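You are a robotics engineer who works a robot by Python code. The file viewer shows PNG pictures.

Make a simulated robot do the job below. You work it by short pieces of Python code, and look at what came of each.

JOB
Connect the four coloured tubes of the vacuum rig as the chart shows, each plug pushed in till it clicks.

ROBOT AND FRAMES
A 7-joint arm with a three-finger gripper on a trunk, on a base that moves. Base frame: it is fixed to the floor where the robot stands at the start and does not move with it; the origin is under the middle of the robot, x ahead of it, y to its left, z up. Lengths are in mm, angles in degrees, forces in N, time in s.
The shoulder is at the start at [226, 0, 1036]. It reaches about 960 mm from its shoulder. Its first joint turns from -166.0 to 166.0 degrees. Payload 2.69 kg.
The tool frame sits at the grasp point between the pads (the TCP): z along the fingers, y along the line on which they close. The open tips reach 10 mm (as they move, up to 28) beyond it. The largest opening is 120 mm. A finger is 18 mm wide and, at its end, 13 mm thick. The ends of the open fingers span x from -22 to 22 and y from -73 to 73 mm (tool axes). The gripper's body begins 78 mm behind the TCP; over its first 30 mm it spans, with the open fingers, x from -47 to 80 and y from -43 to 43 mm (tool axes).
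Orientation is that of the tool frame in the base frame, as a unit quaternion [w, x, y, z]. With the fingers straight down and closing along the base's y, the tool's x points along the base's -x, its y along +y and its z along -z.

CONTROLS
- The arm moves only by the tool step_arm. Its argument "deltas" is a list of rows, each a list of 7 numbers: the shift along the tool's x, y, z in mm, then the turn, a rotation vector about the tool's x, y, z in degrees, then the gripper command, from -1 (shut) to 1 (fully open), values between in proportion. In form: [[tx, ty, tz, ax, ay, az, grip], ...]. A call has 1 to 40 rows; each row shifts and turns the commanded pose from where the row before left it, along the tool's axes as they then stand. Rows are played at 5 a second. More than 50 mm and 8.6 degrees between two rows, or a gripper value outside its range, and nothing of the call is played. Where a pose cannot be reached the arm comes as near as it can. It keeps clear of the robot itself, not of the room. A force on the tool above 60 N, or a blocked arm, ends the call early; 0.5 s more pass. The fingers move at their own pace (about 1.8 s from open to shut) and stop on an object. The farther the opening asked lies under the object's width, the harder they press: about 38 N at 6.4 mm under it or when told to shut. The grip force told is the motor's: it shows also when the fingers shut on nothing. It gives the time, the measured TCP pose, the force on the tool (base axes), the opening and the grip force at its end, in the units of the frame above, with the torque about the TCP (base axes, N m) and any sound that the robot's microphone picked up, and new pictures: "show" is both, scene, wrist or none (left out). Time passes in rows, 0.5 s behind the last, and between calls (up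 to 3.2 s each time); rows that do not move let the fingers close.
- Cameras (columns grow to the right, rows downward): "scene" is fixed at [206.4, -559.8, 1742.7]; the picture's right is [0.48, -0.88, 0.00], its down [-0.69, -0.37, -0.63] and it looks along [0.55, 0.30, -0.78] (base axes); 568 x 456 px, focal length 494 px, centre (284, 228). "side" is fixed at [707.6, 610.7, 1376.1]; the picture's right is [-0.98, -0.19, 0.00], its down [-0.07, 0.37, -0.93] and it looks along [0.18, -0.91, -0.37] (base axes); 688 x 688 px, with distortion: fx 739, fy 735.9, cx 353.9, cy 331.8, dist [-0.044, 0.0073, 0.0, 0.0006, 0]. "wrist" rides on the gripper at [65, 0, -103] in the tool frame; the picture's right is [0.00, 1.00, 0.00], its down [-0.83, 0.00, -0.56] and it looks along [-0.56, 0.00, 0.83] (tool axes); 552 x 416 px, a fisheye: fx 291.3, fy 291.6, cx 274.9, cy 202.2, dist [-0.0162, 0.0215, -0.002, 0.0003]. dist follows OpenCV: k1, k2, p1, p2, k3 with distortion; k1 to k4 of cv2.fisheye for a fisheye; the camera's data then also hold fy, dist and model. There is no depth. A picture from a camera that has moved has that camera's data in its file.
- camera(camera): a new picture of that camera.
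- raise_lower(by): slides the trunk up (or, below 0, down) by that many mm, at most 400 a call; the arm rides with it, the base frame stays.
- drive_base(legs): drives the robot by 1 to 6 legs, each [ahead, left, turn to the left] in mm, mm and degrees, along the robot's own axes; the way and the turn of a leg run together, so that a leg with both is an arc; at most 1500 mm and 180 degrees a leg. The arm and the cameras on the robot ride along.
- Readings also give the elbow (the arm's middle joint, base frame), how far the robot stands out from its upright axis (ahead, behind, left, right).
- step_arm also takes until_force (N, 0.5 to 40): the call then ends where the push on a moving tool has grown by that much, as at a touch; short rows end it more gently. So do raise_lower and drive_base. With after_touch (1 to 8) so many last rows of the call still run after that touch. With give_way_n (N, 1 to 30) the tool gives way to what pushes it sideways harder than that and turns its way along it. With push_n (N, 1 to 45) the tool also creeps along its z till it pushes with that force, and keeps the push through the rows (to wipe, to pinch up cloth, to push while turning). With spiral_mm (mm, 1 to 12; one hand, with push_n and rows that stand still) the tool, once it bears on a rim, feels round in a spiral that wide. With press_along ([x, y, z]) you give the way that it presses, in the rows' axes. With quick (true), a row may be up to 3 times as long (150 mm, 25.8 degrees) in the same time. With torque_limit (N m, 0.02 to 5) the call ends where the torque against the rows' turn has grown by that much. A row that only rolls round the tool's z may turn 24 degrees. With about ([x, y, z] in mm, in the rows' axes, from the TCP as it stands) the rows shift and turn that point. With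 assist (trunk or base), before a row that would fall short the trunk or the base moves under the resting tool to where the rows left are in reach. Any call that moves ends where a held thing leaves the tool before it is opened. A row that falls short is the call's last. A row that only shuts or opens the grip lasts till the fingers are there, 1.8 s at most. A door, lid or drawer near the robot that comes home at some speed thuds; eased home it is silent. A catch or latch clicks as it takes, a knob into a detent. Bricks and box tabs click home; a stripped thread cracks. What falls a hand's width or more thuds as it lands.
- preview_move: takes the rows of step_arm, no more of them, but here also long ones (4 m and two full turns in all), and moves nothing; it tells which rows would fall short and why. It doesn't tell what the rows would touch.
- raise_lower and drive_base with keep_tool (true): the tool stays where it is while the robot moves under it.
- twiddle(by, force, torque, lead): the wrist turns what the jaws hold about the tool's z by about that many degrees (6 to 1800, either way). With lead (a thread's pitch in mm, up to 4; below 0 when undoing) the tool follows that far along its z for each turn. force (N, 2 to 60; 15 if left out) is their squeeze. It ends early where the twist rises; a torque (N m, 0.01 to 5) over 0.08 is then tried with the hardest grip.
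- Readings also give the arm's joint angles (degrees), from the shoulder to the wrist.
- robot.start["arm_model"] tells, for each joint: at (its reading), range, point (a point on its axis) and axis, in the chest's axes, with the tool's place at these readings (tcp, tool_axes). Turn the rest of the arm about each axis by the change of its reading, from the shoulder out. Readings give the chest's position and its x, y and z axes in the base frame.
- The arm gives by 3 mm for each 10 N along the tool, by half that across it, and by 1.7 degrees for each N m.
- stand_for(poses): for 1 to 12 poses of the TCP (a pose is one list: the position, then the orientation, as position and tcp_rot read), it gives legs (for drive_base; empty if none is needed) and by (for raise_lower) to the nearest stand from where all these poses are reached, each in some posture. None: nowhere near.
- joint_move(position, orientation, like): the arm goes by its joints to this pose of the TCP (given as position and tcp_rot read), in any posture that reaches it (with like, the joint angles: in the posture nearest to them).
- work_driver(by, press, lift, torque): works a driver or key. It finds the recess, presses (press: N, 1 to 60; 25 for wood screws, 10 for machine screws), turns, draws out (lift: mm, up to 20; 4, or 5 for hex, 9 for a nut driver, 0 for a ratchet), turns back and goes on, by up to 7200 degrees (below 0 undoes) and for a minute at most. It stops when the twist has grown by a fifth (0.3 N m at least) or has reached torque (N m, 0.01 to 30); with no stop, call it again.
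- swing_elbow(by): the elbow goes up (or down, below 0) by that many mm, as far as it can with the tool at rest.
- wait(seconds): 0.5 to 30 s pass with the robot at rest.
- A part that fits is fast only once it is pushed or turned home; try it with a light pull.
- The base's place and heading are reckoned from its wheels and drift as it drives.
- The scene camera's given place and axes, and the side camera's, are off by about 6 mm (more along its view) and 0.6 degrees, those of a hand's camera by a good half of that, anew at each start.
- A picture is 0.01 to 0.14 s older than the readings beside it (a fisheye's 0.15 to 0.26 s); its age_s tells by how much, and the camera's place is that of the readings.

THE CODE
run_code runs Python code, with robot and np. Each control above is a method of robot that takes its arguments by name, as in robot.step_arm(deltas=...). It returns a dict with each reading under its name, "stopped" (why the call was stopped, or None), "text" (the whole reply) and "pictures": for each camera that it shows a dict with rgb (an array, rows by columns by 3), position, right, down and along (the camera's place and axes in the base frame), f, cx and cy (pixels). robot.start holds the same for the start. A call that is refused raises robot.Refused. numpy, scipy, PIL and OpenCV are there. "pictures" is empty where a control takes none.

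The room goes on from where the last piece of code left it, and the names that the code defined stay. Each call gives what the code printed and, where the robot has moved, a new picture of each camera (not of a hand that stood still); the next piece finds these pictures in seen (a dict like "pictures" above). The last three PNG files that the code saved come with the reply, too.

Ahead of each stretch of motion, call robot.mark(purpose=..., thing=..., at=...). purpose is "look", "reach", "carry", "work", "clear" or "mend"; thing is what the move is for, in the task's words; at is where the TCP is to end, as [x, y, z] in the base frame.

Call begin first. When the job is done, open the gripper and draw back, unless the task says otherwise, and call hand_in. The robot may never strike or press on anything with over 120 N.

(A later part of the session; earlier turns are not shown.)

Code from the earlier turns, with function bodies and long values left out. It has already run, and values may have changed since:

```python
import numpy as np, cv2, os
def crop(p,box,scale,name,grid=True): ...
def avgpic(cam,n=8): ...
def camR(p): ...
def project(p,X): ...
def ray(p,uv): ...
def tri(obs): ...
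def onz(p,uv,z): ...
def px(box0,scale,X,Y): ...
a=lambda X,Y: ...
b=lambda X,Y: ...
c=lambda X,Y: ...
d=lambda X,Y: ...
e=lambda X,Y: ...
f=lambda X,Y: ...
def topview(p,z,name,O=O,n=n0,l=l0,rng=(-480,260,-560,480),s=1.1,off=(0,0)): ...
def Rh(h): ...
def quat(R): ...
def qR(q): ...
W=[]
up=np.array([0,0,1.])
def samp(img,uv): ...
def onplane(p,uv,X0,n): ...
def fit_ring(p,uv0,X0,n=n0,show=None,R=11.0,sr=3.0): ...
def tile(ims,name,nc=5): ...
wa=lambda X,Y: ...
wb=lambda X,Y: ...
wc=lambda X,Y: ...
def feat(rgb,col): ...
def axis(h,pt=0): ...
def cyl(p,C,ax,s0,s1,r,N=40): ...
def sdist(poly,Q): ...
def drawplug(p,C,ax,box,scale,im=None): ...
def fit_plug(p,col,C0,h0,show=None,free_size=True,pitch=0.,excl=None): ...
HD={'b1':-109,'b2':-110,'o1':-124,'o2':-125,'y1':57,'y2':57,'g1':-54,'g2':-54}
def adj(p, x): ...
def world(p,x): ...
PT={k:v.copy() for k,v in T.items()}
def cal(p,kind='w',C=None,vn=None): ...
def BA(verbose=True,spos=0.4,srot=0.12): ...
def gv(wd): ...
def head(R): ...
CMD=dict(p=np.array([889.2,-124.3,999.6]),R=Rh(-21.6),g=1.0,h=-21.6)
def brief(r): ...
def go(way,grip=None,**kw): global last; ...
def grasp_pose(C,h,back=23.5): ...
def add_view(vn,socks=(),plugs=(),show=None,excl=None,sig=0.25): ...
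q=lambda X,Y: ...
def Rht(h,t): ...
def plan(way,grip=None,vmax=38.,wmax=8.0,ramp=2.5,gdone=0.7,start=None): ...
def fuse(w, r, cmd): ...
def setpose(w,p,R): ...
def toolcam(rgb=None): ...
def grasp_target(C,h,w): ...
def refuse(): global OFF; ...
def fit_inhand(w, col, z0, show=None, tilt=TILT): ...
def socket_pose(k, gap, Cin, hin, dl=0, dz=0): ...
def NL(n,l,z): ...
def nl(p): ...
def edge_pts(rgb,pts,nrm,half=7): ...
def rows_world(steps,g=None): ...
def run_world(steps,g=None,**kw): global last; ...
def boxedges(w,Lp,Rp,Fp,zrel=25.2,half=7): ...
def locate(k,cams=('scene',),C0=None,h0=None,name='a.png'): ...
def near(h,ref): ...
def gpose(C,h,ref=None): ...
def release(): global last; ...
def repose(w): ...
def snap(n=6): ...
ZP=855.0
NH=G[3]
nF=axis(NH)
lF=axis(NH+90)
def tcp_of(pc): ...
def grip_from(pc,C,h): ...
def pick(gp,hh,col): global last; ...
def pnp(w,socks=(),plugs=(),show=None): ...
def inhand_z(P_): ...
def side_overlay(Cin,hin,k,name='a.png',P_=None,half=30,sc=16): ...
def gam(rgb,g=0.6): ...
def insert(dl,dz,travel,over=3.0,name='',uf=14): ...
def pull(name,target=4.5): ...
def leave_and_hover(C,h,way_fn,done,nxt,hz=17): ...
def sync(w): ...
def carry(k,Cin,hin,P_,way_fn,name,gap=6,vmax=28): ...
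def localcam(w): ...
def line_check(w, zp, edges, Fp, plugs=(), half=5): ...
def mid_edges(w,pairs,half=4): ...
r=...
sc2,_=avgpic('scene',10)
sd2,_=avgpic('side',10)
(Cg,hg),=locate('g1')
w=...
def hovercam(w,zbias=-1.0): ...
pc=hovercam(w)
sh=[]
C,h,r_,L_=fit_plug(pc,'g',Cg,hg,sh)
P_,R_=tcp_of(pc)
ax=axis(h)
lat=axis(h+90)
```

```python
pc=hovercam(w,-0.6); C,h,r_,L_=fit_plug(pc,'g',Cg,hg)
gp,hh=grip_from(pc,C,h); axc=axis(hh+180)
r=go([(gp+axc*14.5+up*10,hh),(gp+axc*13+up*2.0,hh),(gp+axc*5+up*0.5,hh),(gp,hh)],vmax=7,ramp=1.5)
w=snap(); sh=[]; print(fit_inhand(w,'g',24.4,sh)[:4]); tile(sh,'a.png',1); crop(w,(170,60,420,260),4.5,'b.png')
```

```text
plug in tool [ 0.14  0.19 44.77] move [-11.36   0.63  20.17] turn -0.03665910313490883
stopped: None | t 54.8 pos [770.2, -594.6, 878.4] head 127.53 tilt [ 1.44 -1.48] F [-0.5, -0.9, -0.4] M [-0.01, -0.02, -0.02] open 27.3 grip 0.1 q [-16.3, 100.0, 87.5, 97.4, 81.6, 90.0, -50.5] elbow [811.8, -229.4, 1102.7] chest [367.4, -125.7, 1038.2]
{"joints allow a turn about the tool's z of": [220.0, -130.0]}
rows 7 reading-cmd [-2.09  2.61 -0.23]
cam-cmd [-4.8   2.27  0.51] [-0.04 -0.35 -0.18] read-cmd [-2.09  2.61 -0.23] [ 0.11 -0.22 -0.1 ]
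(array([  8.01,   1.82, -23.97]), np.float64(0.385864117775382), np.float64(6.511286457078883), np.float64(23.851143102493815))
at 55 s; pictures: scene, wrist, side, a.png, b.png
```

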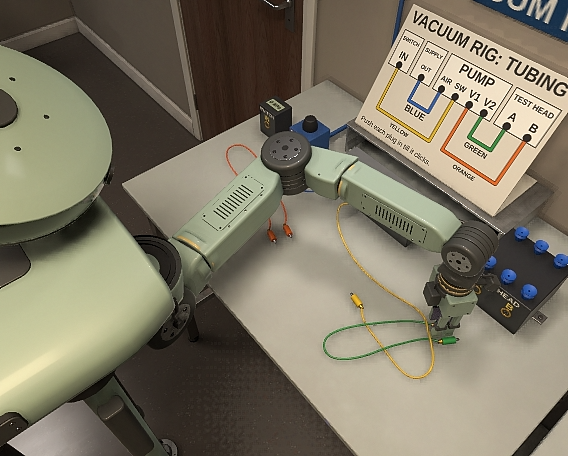

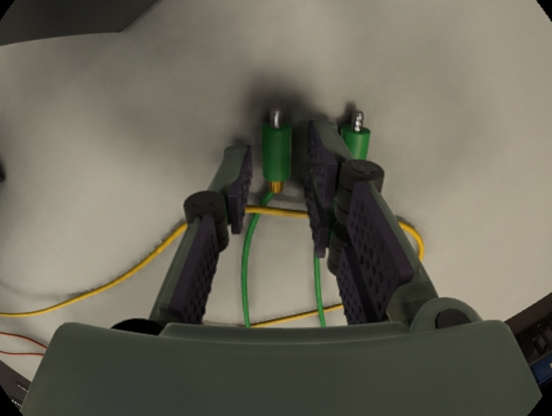

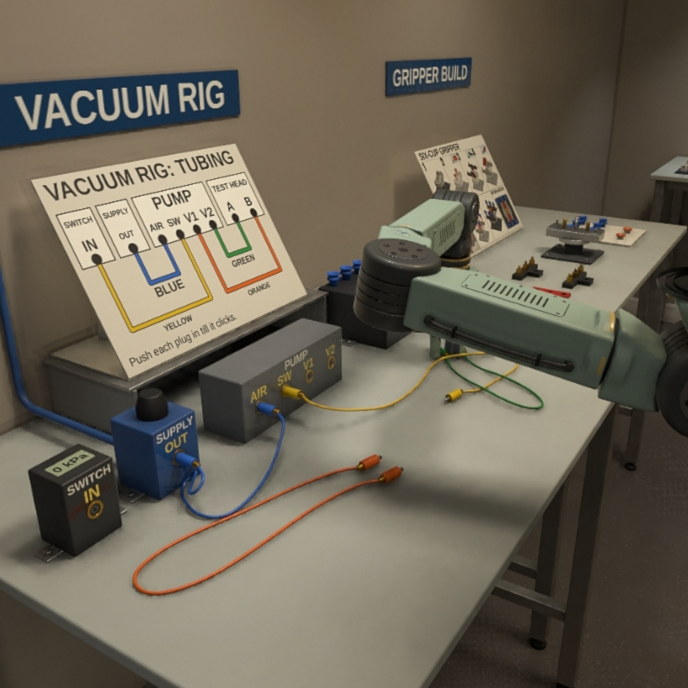

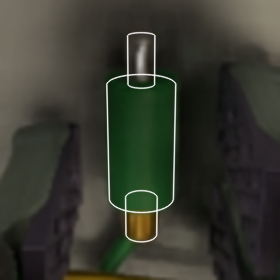

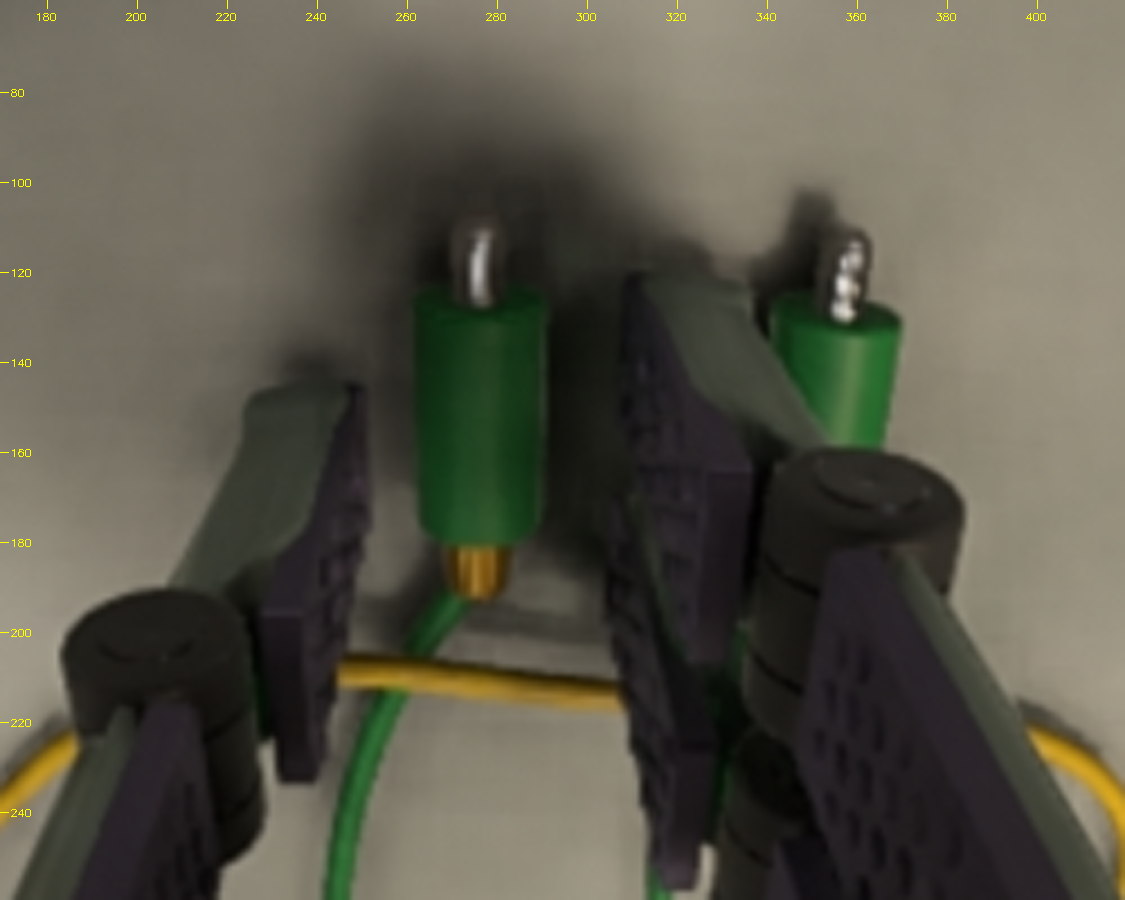

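```python
def lenz(w,tip,end):
    qc=localcam(w); tp=edge_pts(w['rgb'],[tip],(0,1),3)[0]; en=edge_pts(w['rgb'],[end],(0,1),3)[0]
    L=np.linalg.norm(onz(qc,tp,-24)-onz(qc,en,-24)); print(tp,en,'len at -24: %.2f'%L); return L
lenz(W[2],(280,97),(279.5,183.5)); lenz(W[3],(278.5,97.5),(279,185)); lenz(W[6],(279,99),(279,187)); lenz(W[9],(278,98),(279,185.5)); lenz(w,(276.5,106.5),(275.5,192.5))
axc=axis(CMD['h']+180); latc=axis(CMD['h']+270)
rows,end=plan([(CMD['p']-axc*4.0+latc*1.2+up*0.3,CMD['h'])],vmax=2.5,ramp=1)
rows+=[[0,0,0,0,0,0,CMD['g']],[0,0,0,0,0,0,-1.0]]; end['g']=-1.0
r=robot.step_arm(deltas=rows); last=r; CMD.update(end); brief(r)
w=snap(); sh=[]; print(fit_inhand(w,'g',24.2,sh)[:4]); tile(sh,'a.png',1); crop(w,(170,60,420,260),4.5,'b.png')
```

```text
[280.    97.15] [279.5  183.18] len at -24: 43.73
[278.5   97.75] [279.   184.77] len at -24: 44.37
[279.    99.35] [279.   186.97] len at -24: 44.89
[278.    98.38] [279.   187.06] len at -24: 45.40
[276.5  108.15] [275.5  192.21] len at -24: 43.84
stopped: None | t 56.5 pos [767.2, -590.9, 880.2] head 127.53 tilt [ 1.49 -1.37] F [0.7, -1.0, 1.1] M [0.02, 0.0, 0.02] open 13.9 grip 38.2 q [-16.8, 100.1, 87.4, 98.1, 81.4, 90.0, -50.8] elbow [810.6, -225.9, 1103.6] chest [367.5, -125.8, 1038.3]
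{'mean force': [-0.06, -0.09, -0.19], "joints allow a turn about the tool's z of": [220.0, -130.0]}
cam-cmd [-5.81  2.67  1.31] [-0.   -0.28 -0.12] read-cmd [-3.6   2.41  1.27] [ 0.21 -0.28 -0.1 ]
(array([ 14.57,   0.49, -23.77]), np.float64(0.7248673039249665), np.float64(6.546966693356498), np.float64(23.82619392351672))
at 57 s; pictures: scene, wrist, side, a.png, b.png
```

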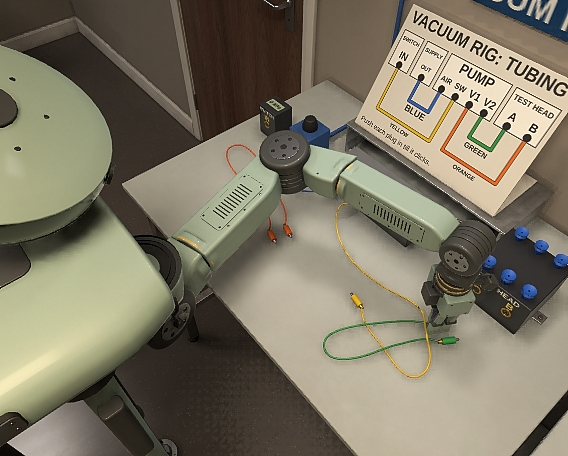

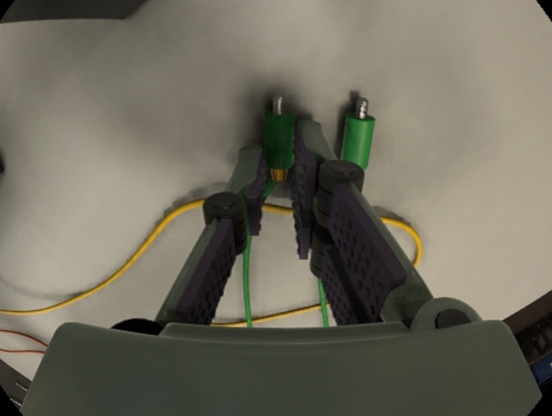

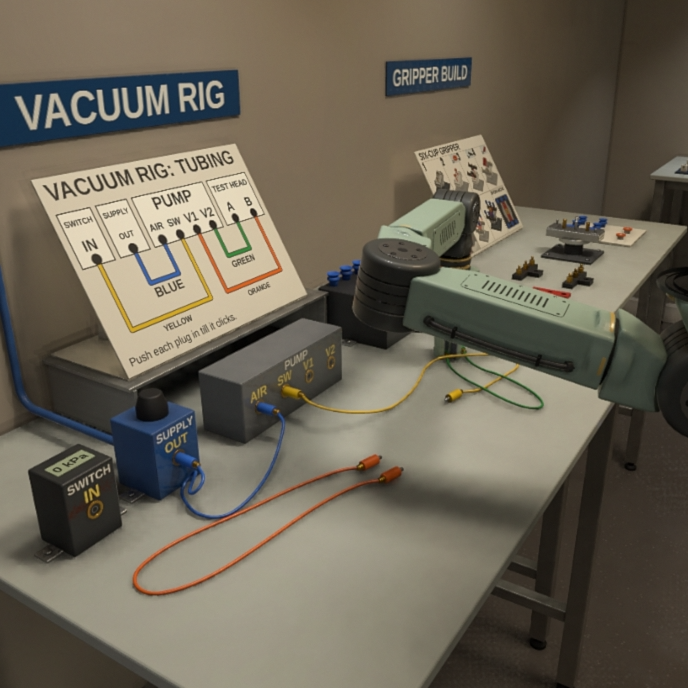

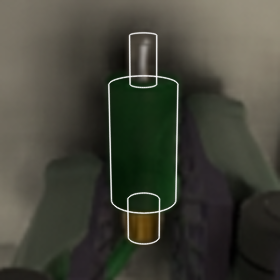

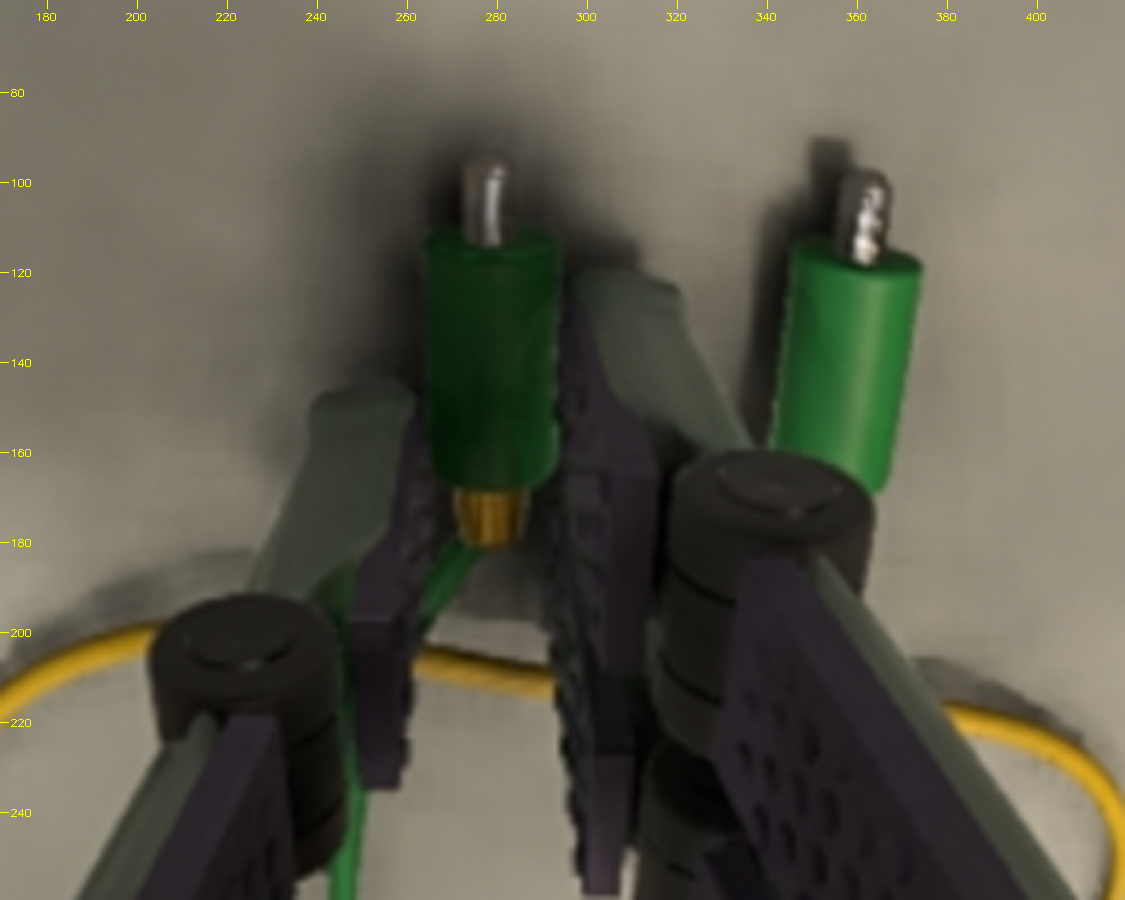

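```python
Cin=np.array([14.57,0.49,-23.8]); hin=0.6
Pm=w['P']+nF*0.3-lF*0.3-up*0.8
w=carry('V2',Cin,hin,Pm,lambda s_,e_,h0,hh:[(NL(s_[0]+8,s_[1]+2,s_[2]+24),h0+2),(NL(-66,-275,e_[2]+22),h0+18),(NL(-62,-170,e_[2]+14),hh-2)],'green tube plug to PUMP V2')
sh=[]; print(fit_inhand(w,'g',24.2,sh)[:4]); side_overlay(Cin,hin,'V2')
sc2,_=avgpic('scene',10); crop(sc2,(300,200,480,390),5,'b.png')
```

```text
[-102.17 -325.97  878.93] [ -37.63 -120.52  916.63] map [ -41.93 -119.92  915.39]
13 every row is in reach
stopped: None | t 59.6 pos [900.3, -422.3, 916.4] head 157.96 tilt [ 2.05 -0.28] F [-0.5, -0.1, -0.6] M [-0.02, -0.02, -0.04] open 13.9 grip 38.4 q [-42.1, 102.5, 83.6, 100.2, 78.5, 93.2, -58.7] elbow [801.0, -71.3, 1117.0] chest [367.2, -125.1, 1037.6]
{"joints allow a turn about the tool's z of": [230.0, -120.0]}
rows 13 reading-cmd [-5.15  2.94 -0.23]
cam-cmd [-6.87  2.98 -1.19] [ 0.12 -0.13 -0.2 ] read-cmd [-5.15  2.94 -0.23] [ 0.47 -0.19 -0.16]
reading - map [-1.57  0.28  1.01]
(array([ 14.15,   0.71, -23.77]), np.float64(-1.1682863986114467), np.float64(6.390993524689422), np.float64(22.261718950172792))
at 60 s; pictures: scene, wrist, side, c.png, a.png, b.png
```

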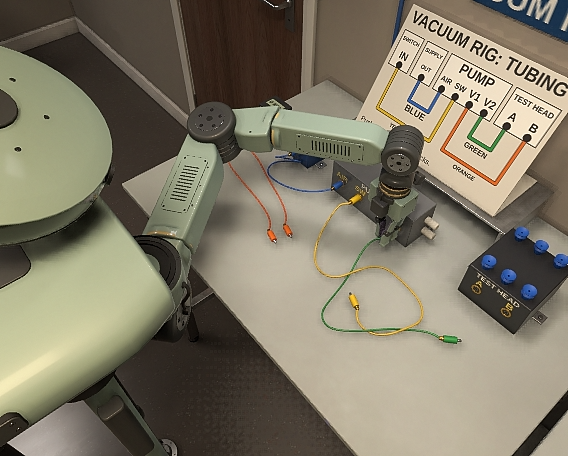

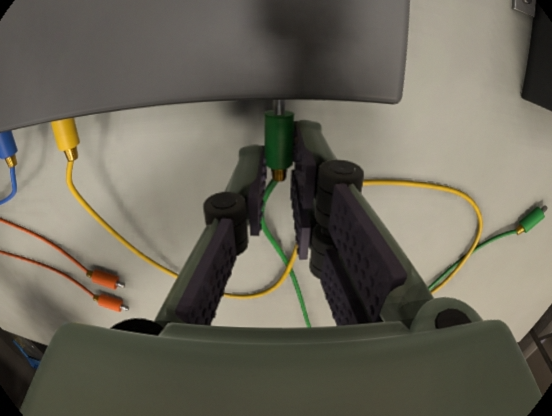

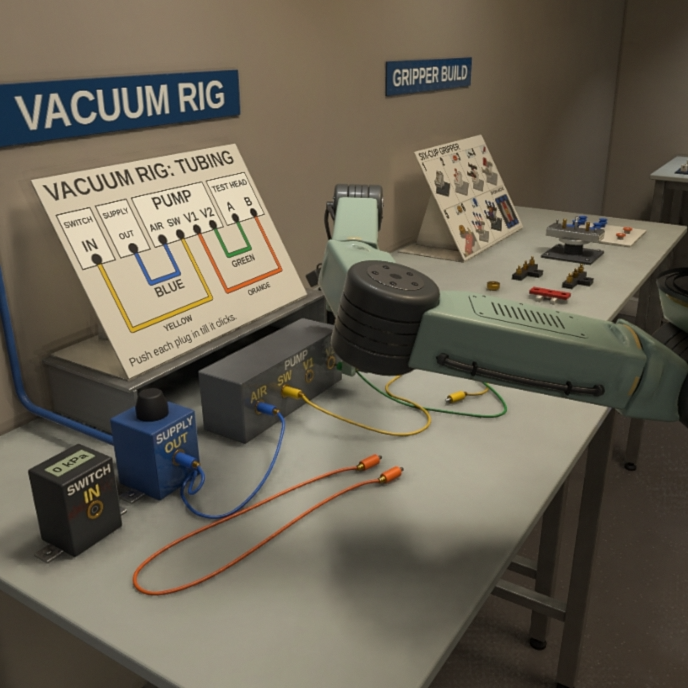

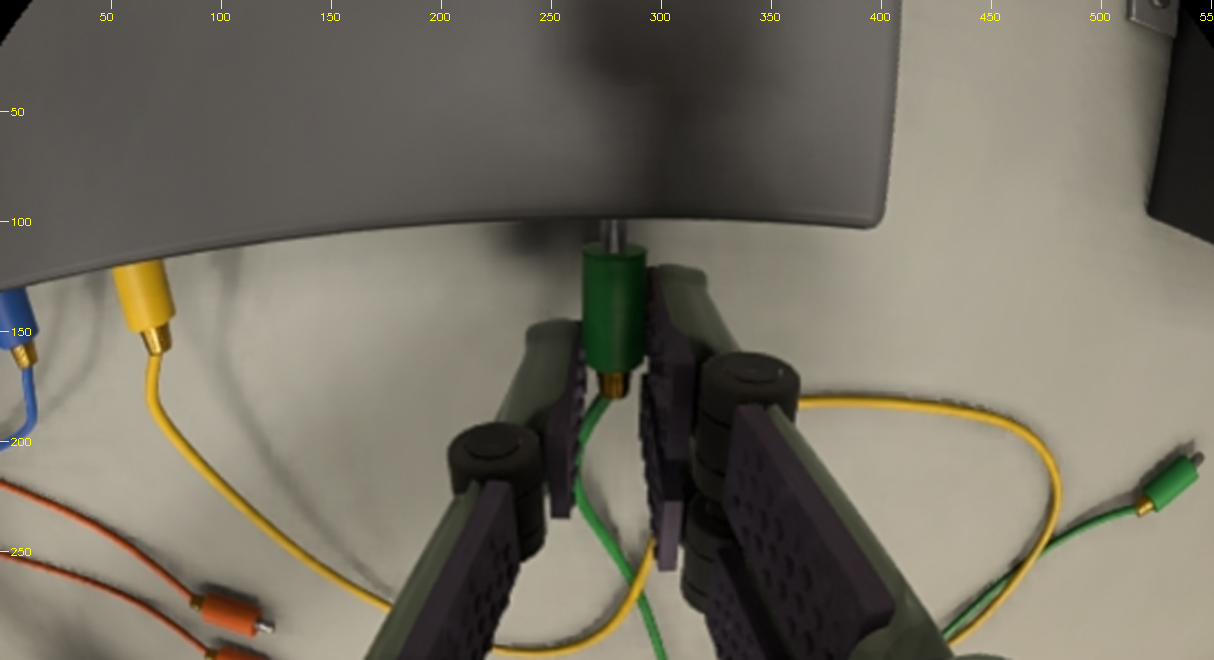

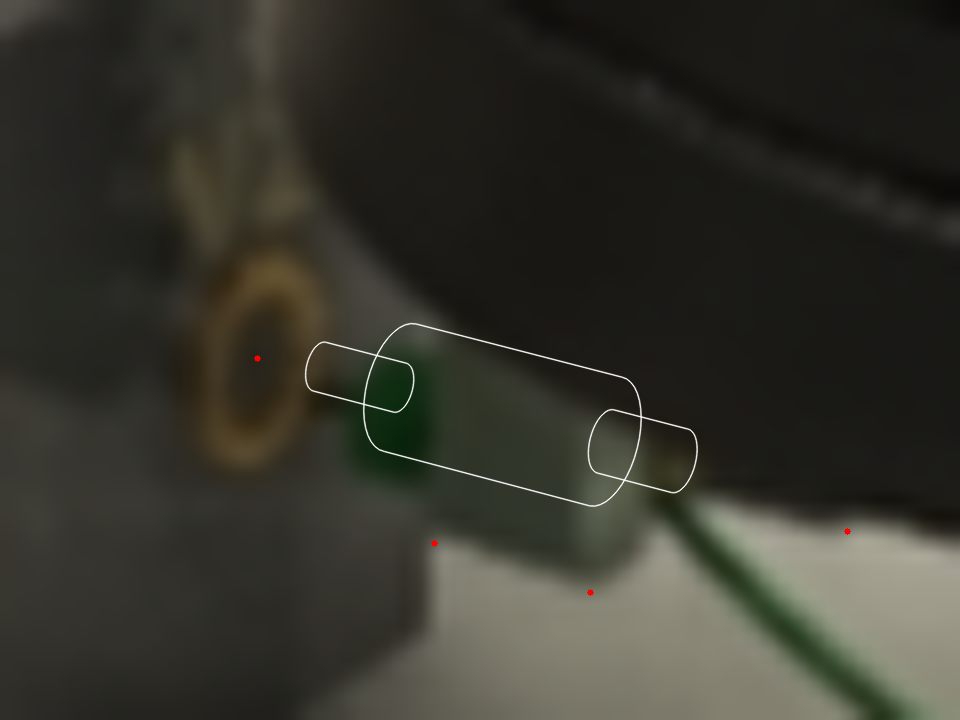

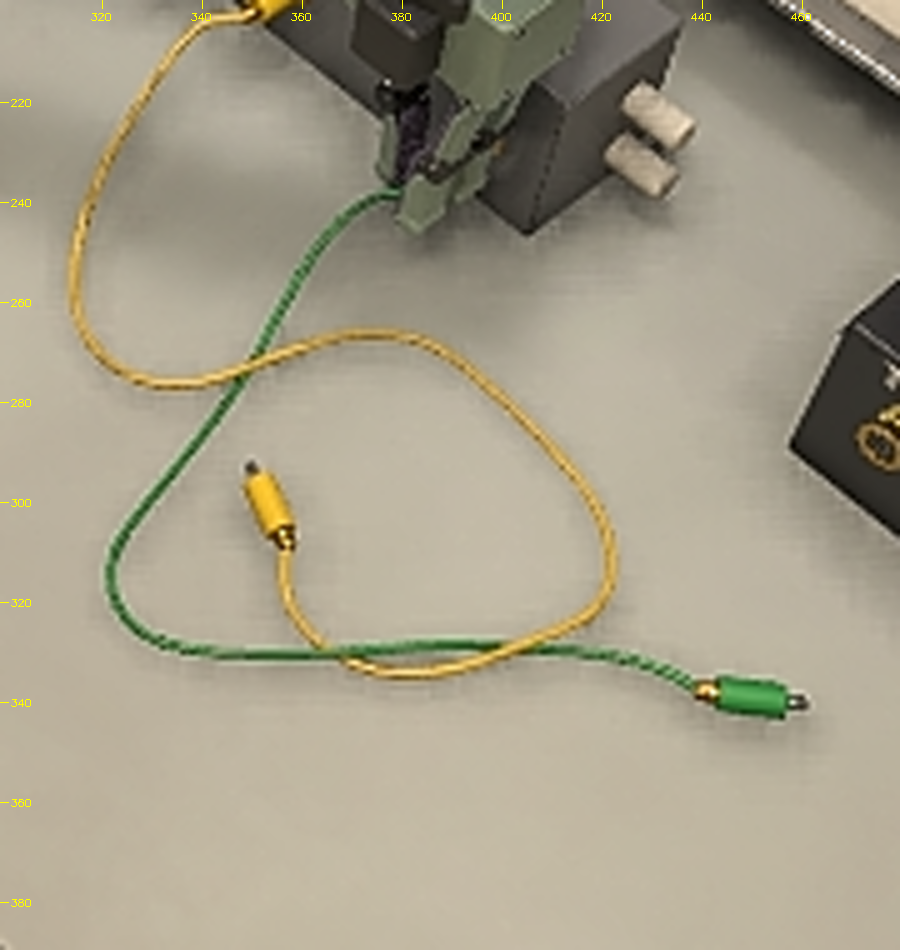

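```python
mp=mid_edges(w,[((53,126),(75,122)),((58,142),(78,138))],3); print(mp)
line_check(w,-23.8,[(-35,[(408,20),(406,50),(404,75),(402,90)])],[(20,124),(90,113),(140,106),(200,100),(255,98),(320,98),(360,100),(385,102)],[(120,u) for u in mp],half=4)
crop(gam(w['rgb']),(230,80,330,200),8,'a.png')
```

```text
[array([ 63.09, 124.  ]), array([ 67.44, 140.  ])]
socket -1 mm over plug: face x 43.88 yaw 0.66 socket y by edges [-0.73] by plugs [-0.23 -0.48]
socket +0 mm over plug: face x 44.09 yaw 0.66 socket y by edges [-0.27] by plugs [-1.13 -1.37]
socket +1 mm over plug: face x 44.29 yaw 0.66 socket y by edges [0.2] by plugs [-2.02 -2.27]
at 60 s; pictures: a.png
```

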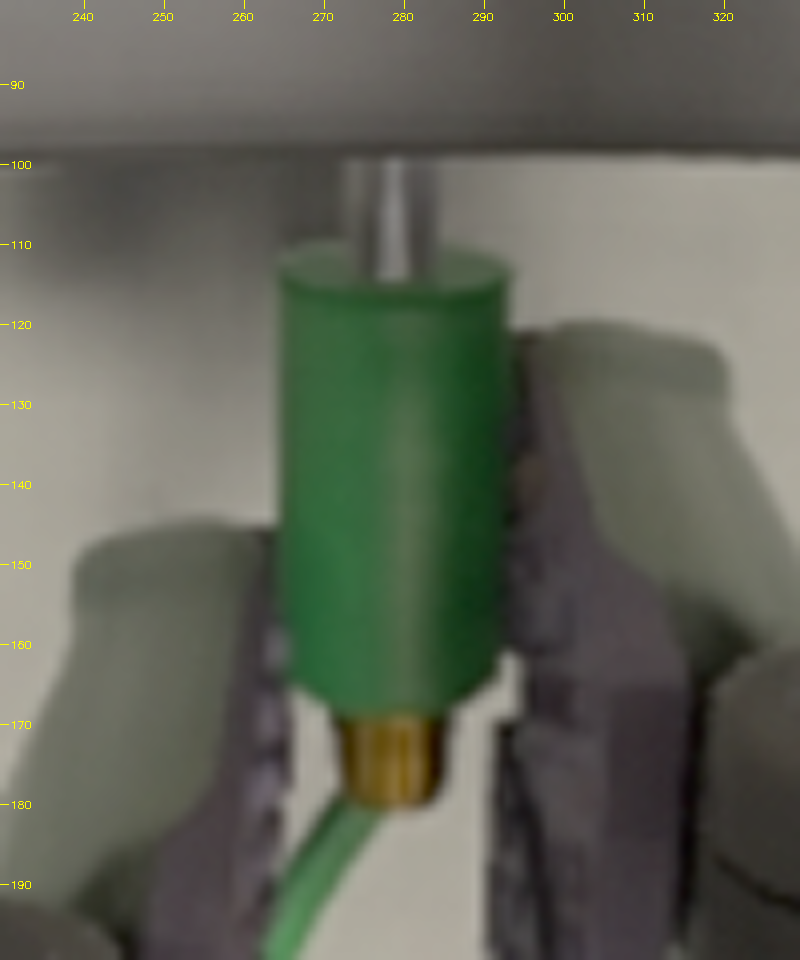

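```python
r=insert(-1.4,-0.4,16.2,3.8,'green tube plug into PUMP V2',uf=16)
w,_=avgpic('wrist',4)
o=boxedges(w,[],[],[(150,155),(190,153),(220,152),(370,153)],23.8,7)
if 'snap' in str(r.get('heard')):
    r=pull('green tube plug in PUMP V2',3.5)
    w,_=avgpic('wrist',4); o=boxedges(w,[],[],[(150,155),(190,153),(220,152),(370,153)],23.8,7)
sc2,_=avgpic('scene',10); topview(cal(sc2,'sc'),851,'b.png',O=PT['SW']*[1,1,0],n=nF,l=lF,rng=(-330,60,-480,420),s=1.3)
```

```text
stopped: None | t 63.1 pos [915.4, -428.5, 918.0] head 158.21 tilt [ 1.35 -0.26] F [-11.4, 7.3, 0.2] M [0.16, 0.26, 0.07] open 13.9 grip 38.0 q [-40.0, 102.4, 84.2, 95.6, 78.3, 93.9, -56.4] elbow [806.5, -84.7, 1116.0] chest [367.5, -125.8, 1036.3]
{"joints allow a turn about the tool's z of": [230.0, -120.0], 'heard': 'snap'}
nl [ -27.18 -119.95  918.  ] F(n,l,z) [-13.27   2.67   0.2 ]
['heard: snap']
moved [16.32 -0.3   1.6 ]
F [27.06 27.14 27.2  27.54]
stopped: None | t 64.2 pos [915.2, -428.3, 917.7] head 158.21 tilt [ 1.96 -0.73] F [2.8, 0.8, -1.3] M [0.01, 0.05, 0.03] open 13.9 grip 38.2 q [-40.5, 102.5, 84.1, 96.6, 78.7, 93.3, -56.9] elbow [801.7, -83.3, 1116.9] chest [367.6, -125.1, 1036.2]
{'mean force': [1.96, 0.99, -2.18], "joints allow a turn about the tool's z of": [230.0, -120.0]}
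nl [ -27.44 -119.83  917.7 ] F(n,l,z) [ 2.32  1.76 -1.3 ]
dist 6.540816685701136 mean pull 1.46753188052703
F [27.32 27.54 27.69 27.97]
at 64 s; pictures: scene, wrist, side, b.png
```

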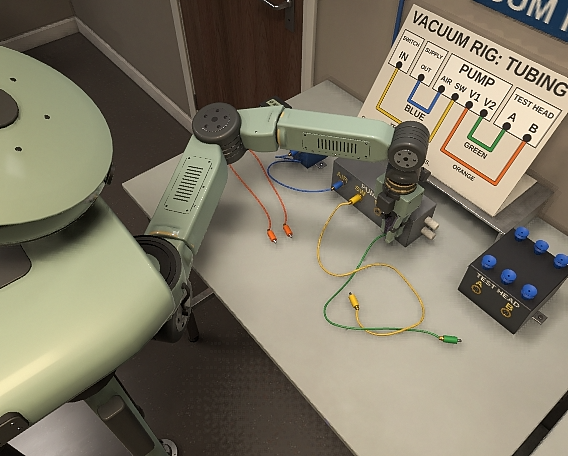

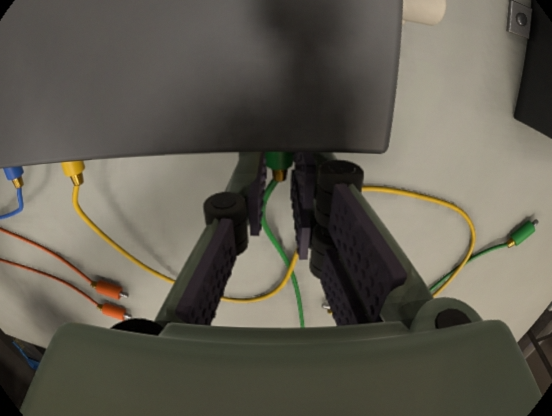

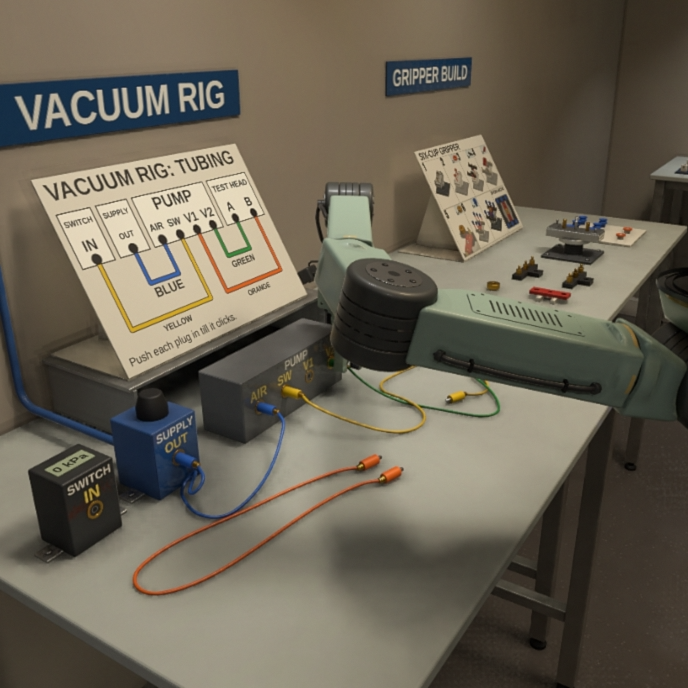

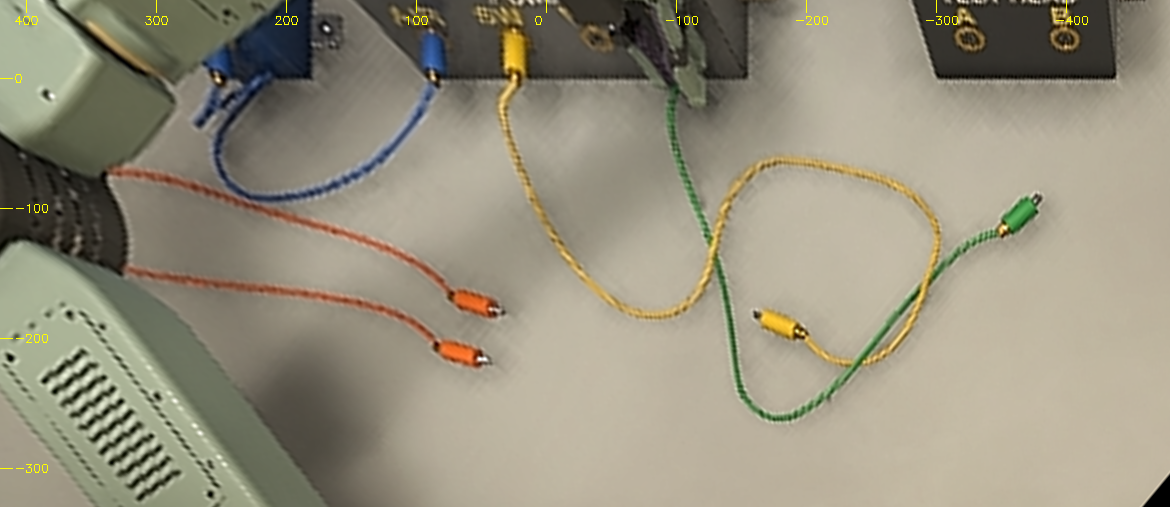

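```python
r=run_world([-nF*0.7,-nF*0.6,nF*0,nF*0]); fp=np.dot(r['mean force'],nF); print('mean pull',fp)
w,_=avgpic('wrist',4); o=boxedges(w,[],[],[(150,155),(190,153),(220,152),(370,153)],23.8,7)
(Cg,hg),=locate('g2',C0=NL(-104,-365,855),h0=NH-45)
def leave_and_hover(C,h,way_fn,done,nxt,hz=17):
    gp,hh=gpose(C,h); hov=gp+[0,0,hz]
    p0=np.array(last['position']); s_=nl(p0)
    robot.mark(purpose='clear',thing=done,at=[float(v) for v in NL(s_[0]-10,s_[1],s_[2]+20)])
    release()
    CMD['p']=0.5*(p0+np.array(last['position']))-nF*1.2-up*0.6; s_=nl(CMD['p']); e_=nl(hov); print(s_,e_,hh)
    way=way_fn(s_,e_,CMD['h'],hh)+[(hov,hh)]
    rows,end=plan(way,gv(27),vmax=34,ramp=3); tx=robot.preview_move(deltas=rows)['text']; print(len(rows),tx)
    if 'every row is in reach' not in tx: return None
    robot.mark(purpose='reach',thing=nxt,at=[float(v) for v in gp])
    r=go(way,gv(27),vmax=34,ramp=3)
    w=snap(); crop(w,(120,0,440,270),3.5,'c.png'); return w
if fp>2.5 and o['F'][:,0].mean()<28.8:
    w=leave_and_hover(Cg,hg,lambda s_,e_,h0,hh:[(NL(s_[0]-10,s_[1],s_[2]+20),h0),(NL(-72,s_[1]-80,s_[2]+30),h0-14),(NL(e_[0]+3,e_[1]+30,e_[2]+22),hh+4)],'green tube plug in PUMP V2','green tube, second plug')
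```

```text
stopped: None | t 65.1 pos [914.9, -428.3, 917.5] head 158.43 tilt [ 2.3  -0.79] F [8.3, 1.4, -1.9] M [0.02, -0.12, 0.05] open 13.9 grip 37.7 q [-40.6, 102.5, 84.0, 97.0, 79.0, 93.1, -57.3] elbow [803.8, -80.9, 1118.4] chest [367.8, -125.1, 1036.2]
{'mean force': [7.66, -0.01, -2.18], "joints allow a turn about the tool's z of": [230.0, -120.0]}
nl [ -27.72 -119.94  917.5 ] F(n,l,z) [ 7.23  4.31 -1.9 ]
mean pull 7.142143931485202
F [27.97 28.06 28.11 28.28]
g2 scene [-107.09 -365.29  855.  ] h -47.2 r 6.6 L 22.4
stopped: None | t 66.8 pos [915.0, -428.3, 917.6] head 158.43 tilt [ 2.3  -0.79] F [-0.4, -1.0, 0.9] M [0.0, 0.01, -0.01] open 26.5 grip 0.1 q [-40.6, 102.5, 84.1, 96.8, 78.9, 93.1, -57.2] elbow [803.8, -80.9, 1118.4] chest [367.2, -125.1, 1036.3]
{'mean force': [-0.14, 0.04, 0.13], "joints allow a turn about the tool's z of": [230.0, -120.0]}
[ -28.87 -119.92  916.95] [-115.82 -356.54  896.18] 111.53949907257731
12 every row is in reach
stopped: None | t 69.5 pos [745.4, -618.4, 896.5] head 111.76 tilt [ 0.87 -1.98] F [0.3, -0.4, 0.1] M [0.01, 0.04, -0.01] open 26.5 grip 0.1 q [-12.0, 101.2, 86.3, 95.1, 79.9, 91.0, -36.9] elbow [803.8, -253.5, 1112.1] chest [367.2, -125.0, 1036.3]
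{"joints allow a turn about the tool's z of": [210.0, -140.0]}
rows 12 reading-cmd [-1.6  -1.56  0.32]
cam-cmd [-2.71 -0.61  0.35] [-0.04 -0.17  0.06] read-cmd [-1.6  -1.56  0.32] [-0.12 -0.13  0.22]
at 70 s; pictures: scene, wrist, side, a.png, c.png
```

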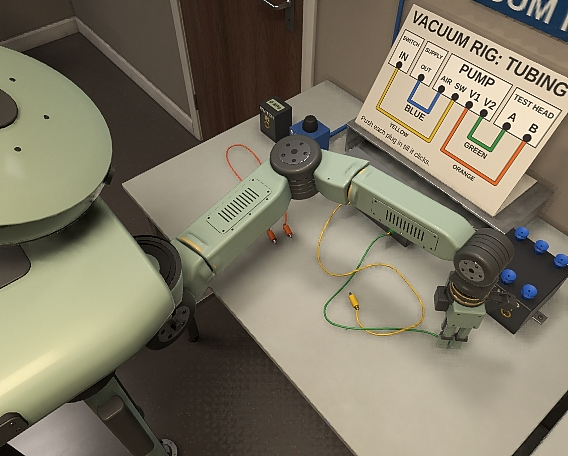

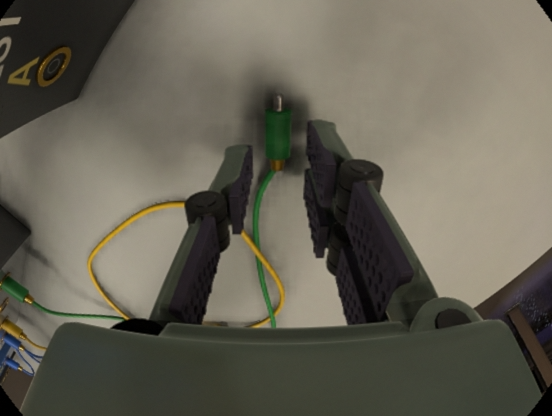

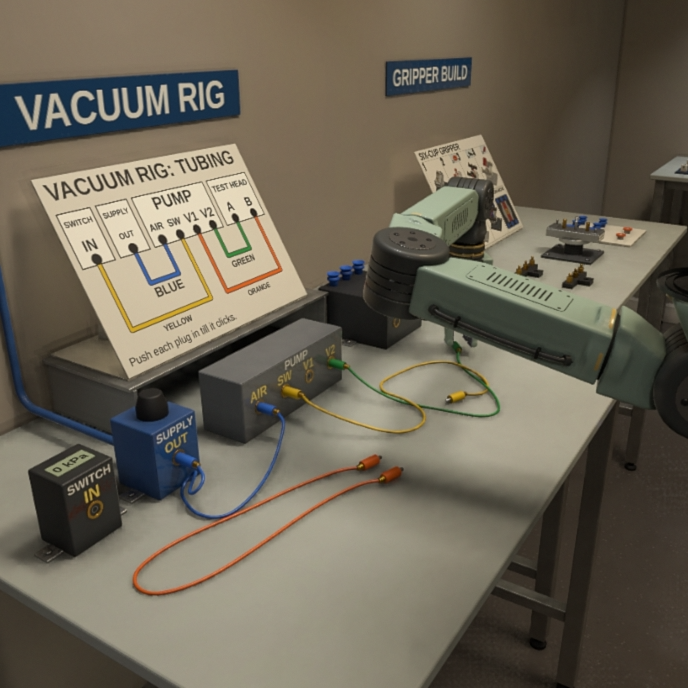

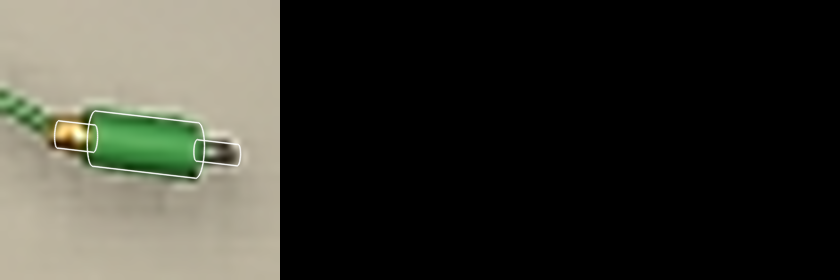

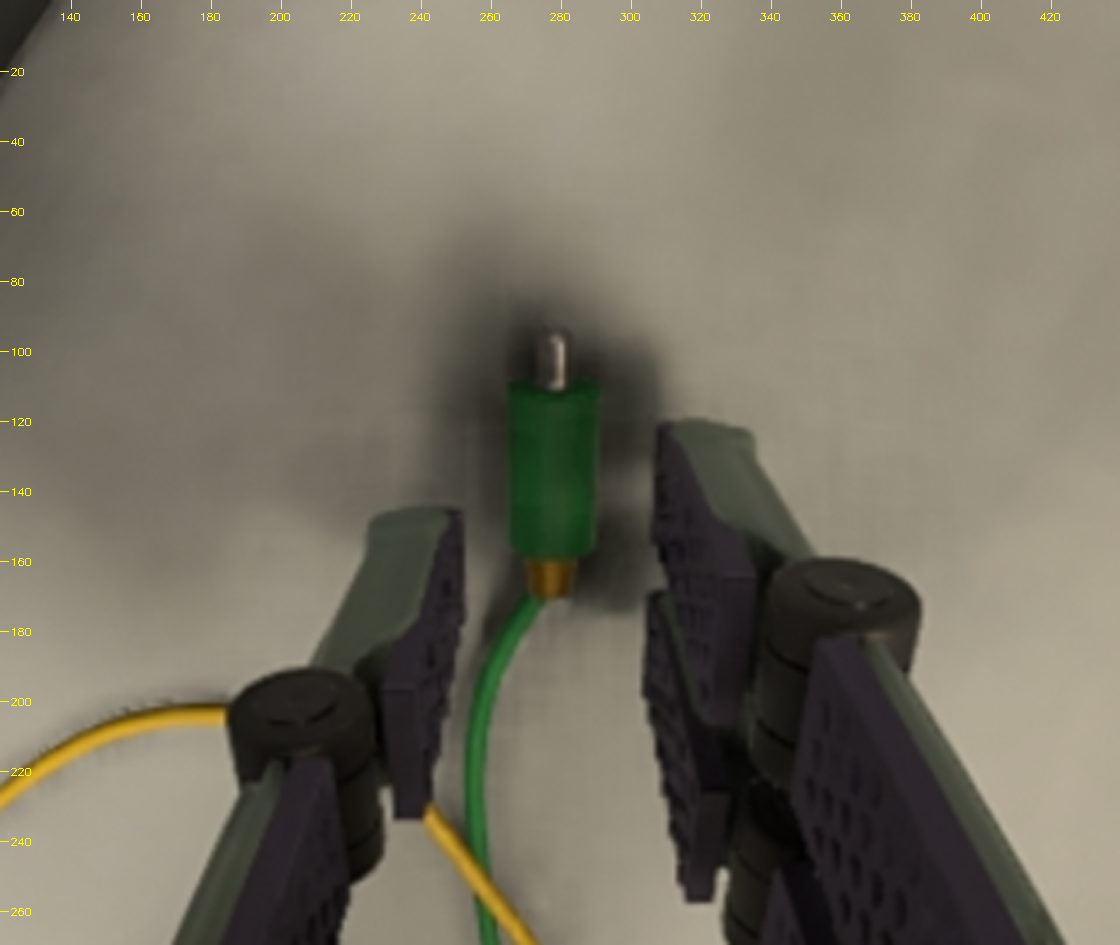

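```python
w=snap(); sh=[]
PT['g2']=Cg.copy(); HD['g2']=hg
pc=pnp(w,['A'],['g2'],sh); tile(sh,'d.png',3)
C,h,r_,L_=fit_plug(pc,'g',Cg,hg); print(nl(C),h-NH,r_,L_)
GIN=np.array([12.0,-0.45,24.6])
gp,hh=grip_from(pc,C,h)
w,o=pick(gp,hh,'g')
PT['g2']=C.copy(); sh=[]; pc=pnp(w,['A'],['g2'],sh); P_,R_=tcp_of(pc); print('z in tool',inhand_z(P_)); print(fit_inhand(w,'g',inhand_z(P_))[:4]); tile(sh,'d.png',3)
```

```text
cam-cmd [-2.71 -0.61  0.35] [-0.04 -0.17  0.06] read-cmd [-1.6  -1.56  0.32] [-0.12 -0.13  0.22]
pnp tcp [ 746.32 -617.41  896.43] minus reading [ 0.5   1.26 -0.07] res [-0.06  0.37 -0.09 -0.54]
[-107.24 -365.18  855.  ] -47.333919905281185 6.506438937716714 24.10482889069131
plug in tool [10.35 -1.12 41.85] move [-1.65 -0.74 17.25] turn -0.32086293487770945
stopped: None | t 71.7 pos [745.3, -614.6, 880.9] head 111.19 tilt [ 0.84 -1.82] F [-0.3, -0.5, -0.1] M [0.02, 0.03, 0.02] open 13.9 grip 37.6 q [-12.6, 99.1, 86.9, 96.3, 81.9, 90.4, -36.8] elbow [804.6, -251.3, 1095.2] chest [367.2, -125.1, 1036.5]
{"joints allow a turn about the tool's z of": [210.0, -140.0]}
cam-cmd [-2.99  0.17 -1.05] [-0.23 -0.06 -0.03] read-cmd [-2.    0.99  2.01] [ 0.04 -0.11 -0.03]
in hand (array([ 11.86,   0.33, -24.77]), np.float64(0.9344408792703396), np.float64(6.760876938717702), np.float64(24.339870535036514))
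pnp tcp [ 746.77 -616.15  878.33] minus reading [ 1.94 -0.91 -2.57] res [ 0.05  0.59 -0.05 -1.41]
z in tool 23.74711028426877
(array([ 12.42,   0.36, -23.32]), np.float64(0.9371818499850509), np.float64(6.70402507358375), np.float64(24.115165878514713))
at 72 s; pictures: scene, wrist, side, a.png, b.png, d.png
```

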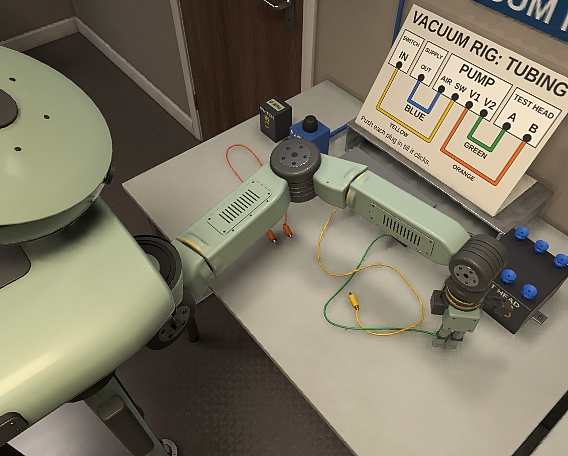

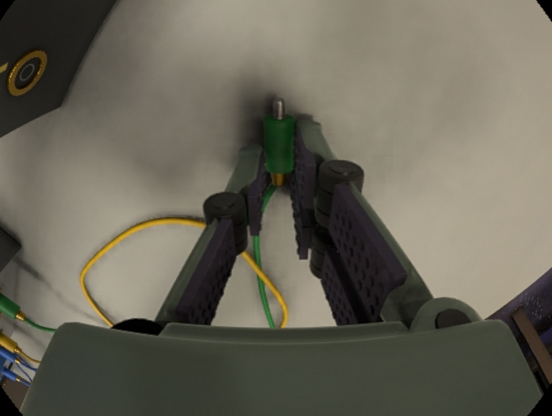

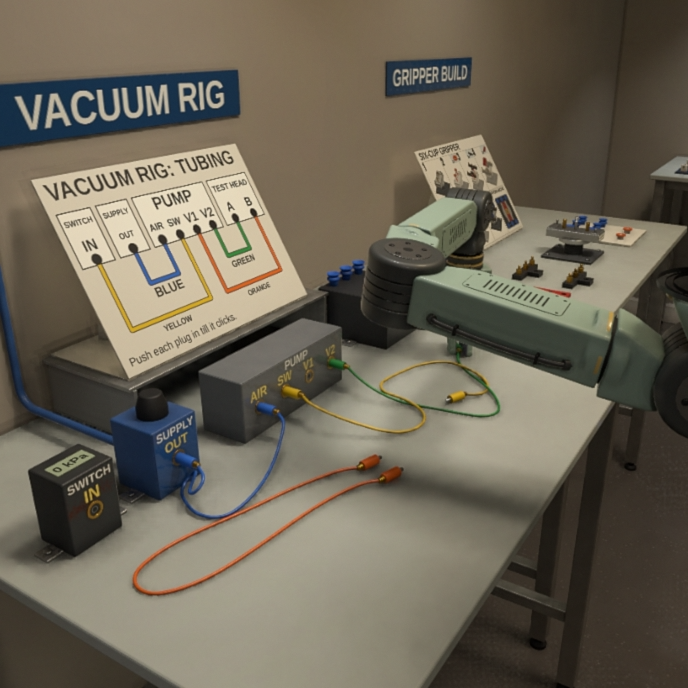

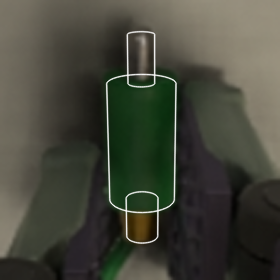

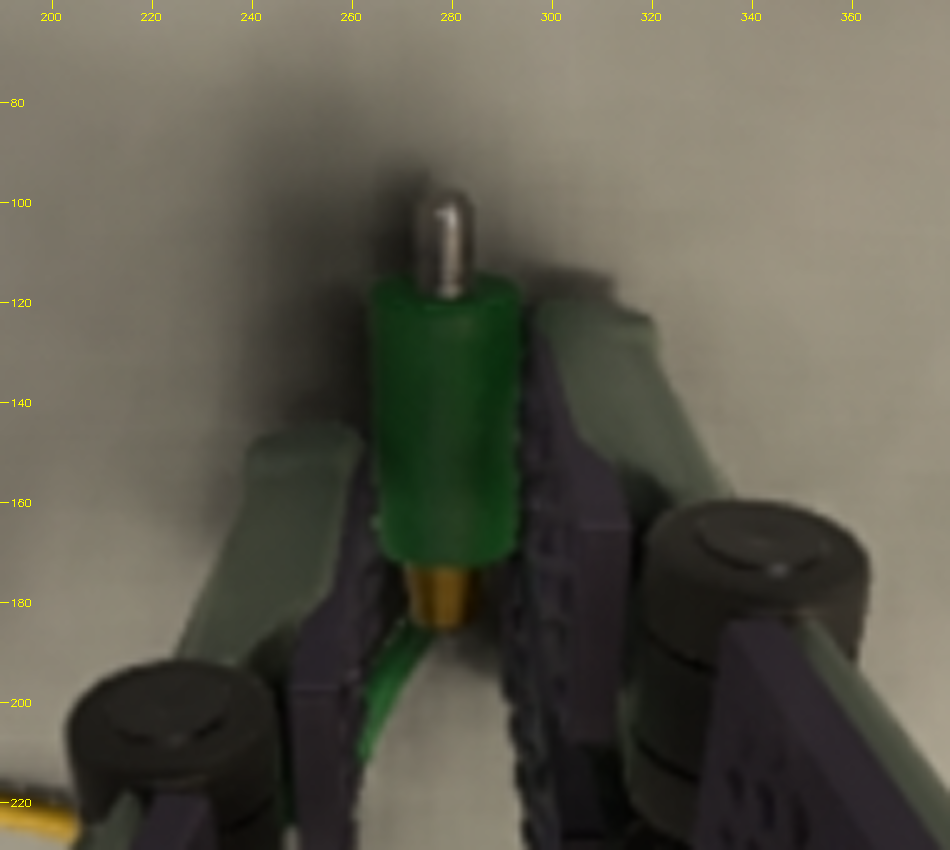

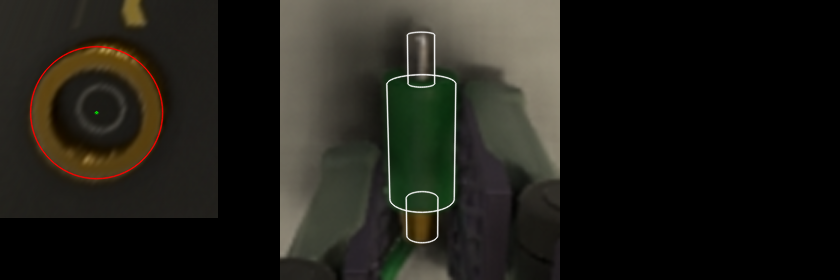

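```python
RISE=37.3
Cin=np.array([12.25,0.36,-23.7]); hin=0.6
w=carry('A',Cin,hin,P_,lambda s_,e_,h0,hh:[(NL(s_[0]+10,s_[1]+1,s_[2]+24),h0+8)],'green tube plug to TEST HEAD A',vmax=22)
sh=[]; print(fit_inhand(w,'g',24.1,sh)[:4])
```

```text
[-115.99 -355.26  878.89] [ -39.57 -333.48  916.19] map [ -39.85 -334.19  915.38]
10 every row is in reach
stopped: None | t 74.0 pos [826.0, -625.0, 916.7] head 157.96 tilt [ 1.78 -0.46] F [-0.5, 0.3, -0.6] M [-0.03, 0.0, -0.05] open 13.9 grip 37.6 q [-10.7, 103.8, 88.9, 80.5, 78.5, 92.9, -69.7] elbow [797.8, -263.7, 1124.9] chest [367.3, -125.1, 1036.5]
{"joints allow a turn about the tool's z of": [240.0, -110.0]}
rows 10 reading-cmd [-0.42 -2.    0.51]
cam-cmd [-0.94 -1.76  0.35] [ 0.18 -0.09 -0.17] read-cmd [-0.42 -2.    0.51] [ 0.29  0.08 -0.17]
reading - map [ 0.62 -1.3   1.32]
(array([ 11.84,   0.47, -23.67]), np.float64(-1.5819964507070092), np.float64(6.712006409172324), np.float64(22.157296644510005))
at 74 s; pictures: scene, wrist, side, c.png
```

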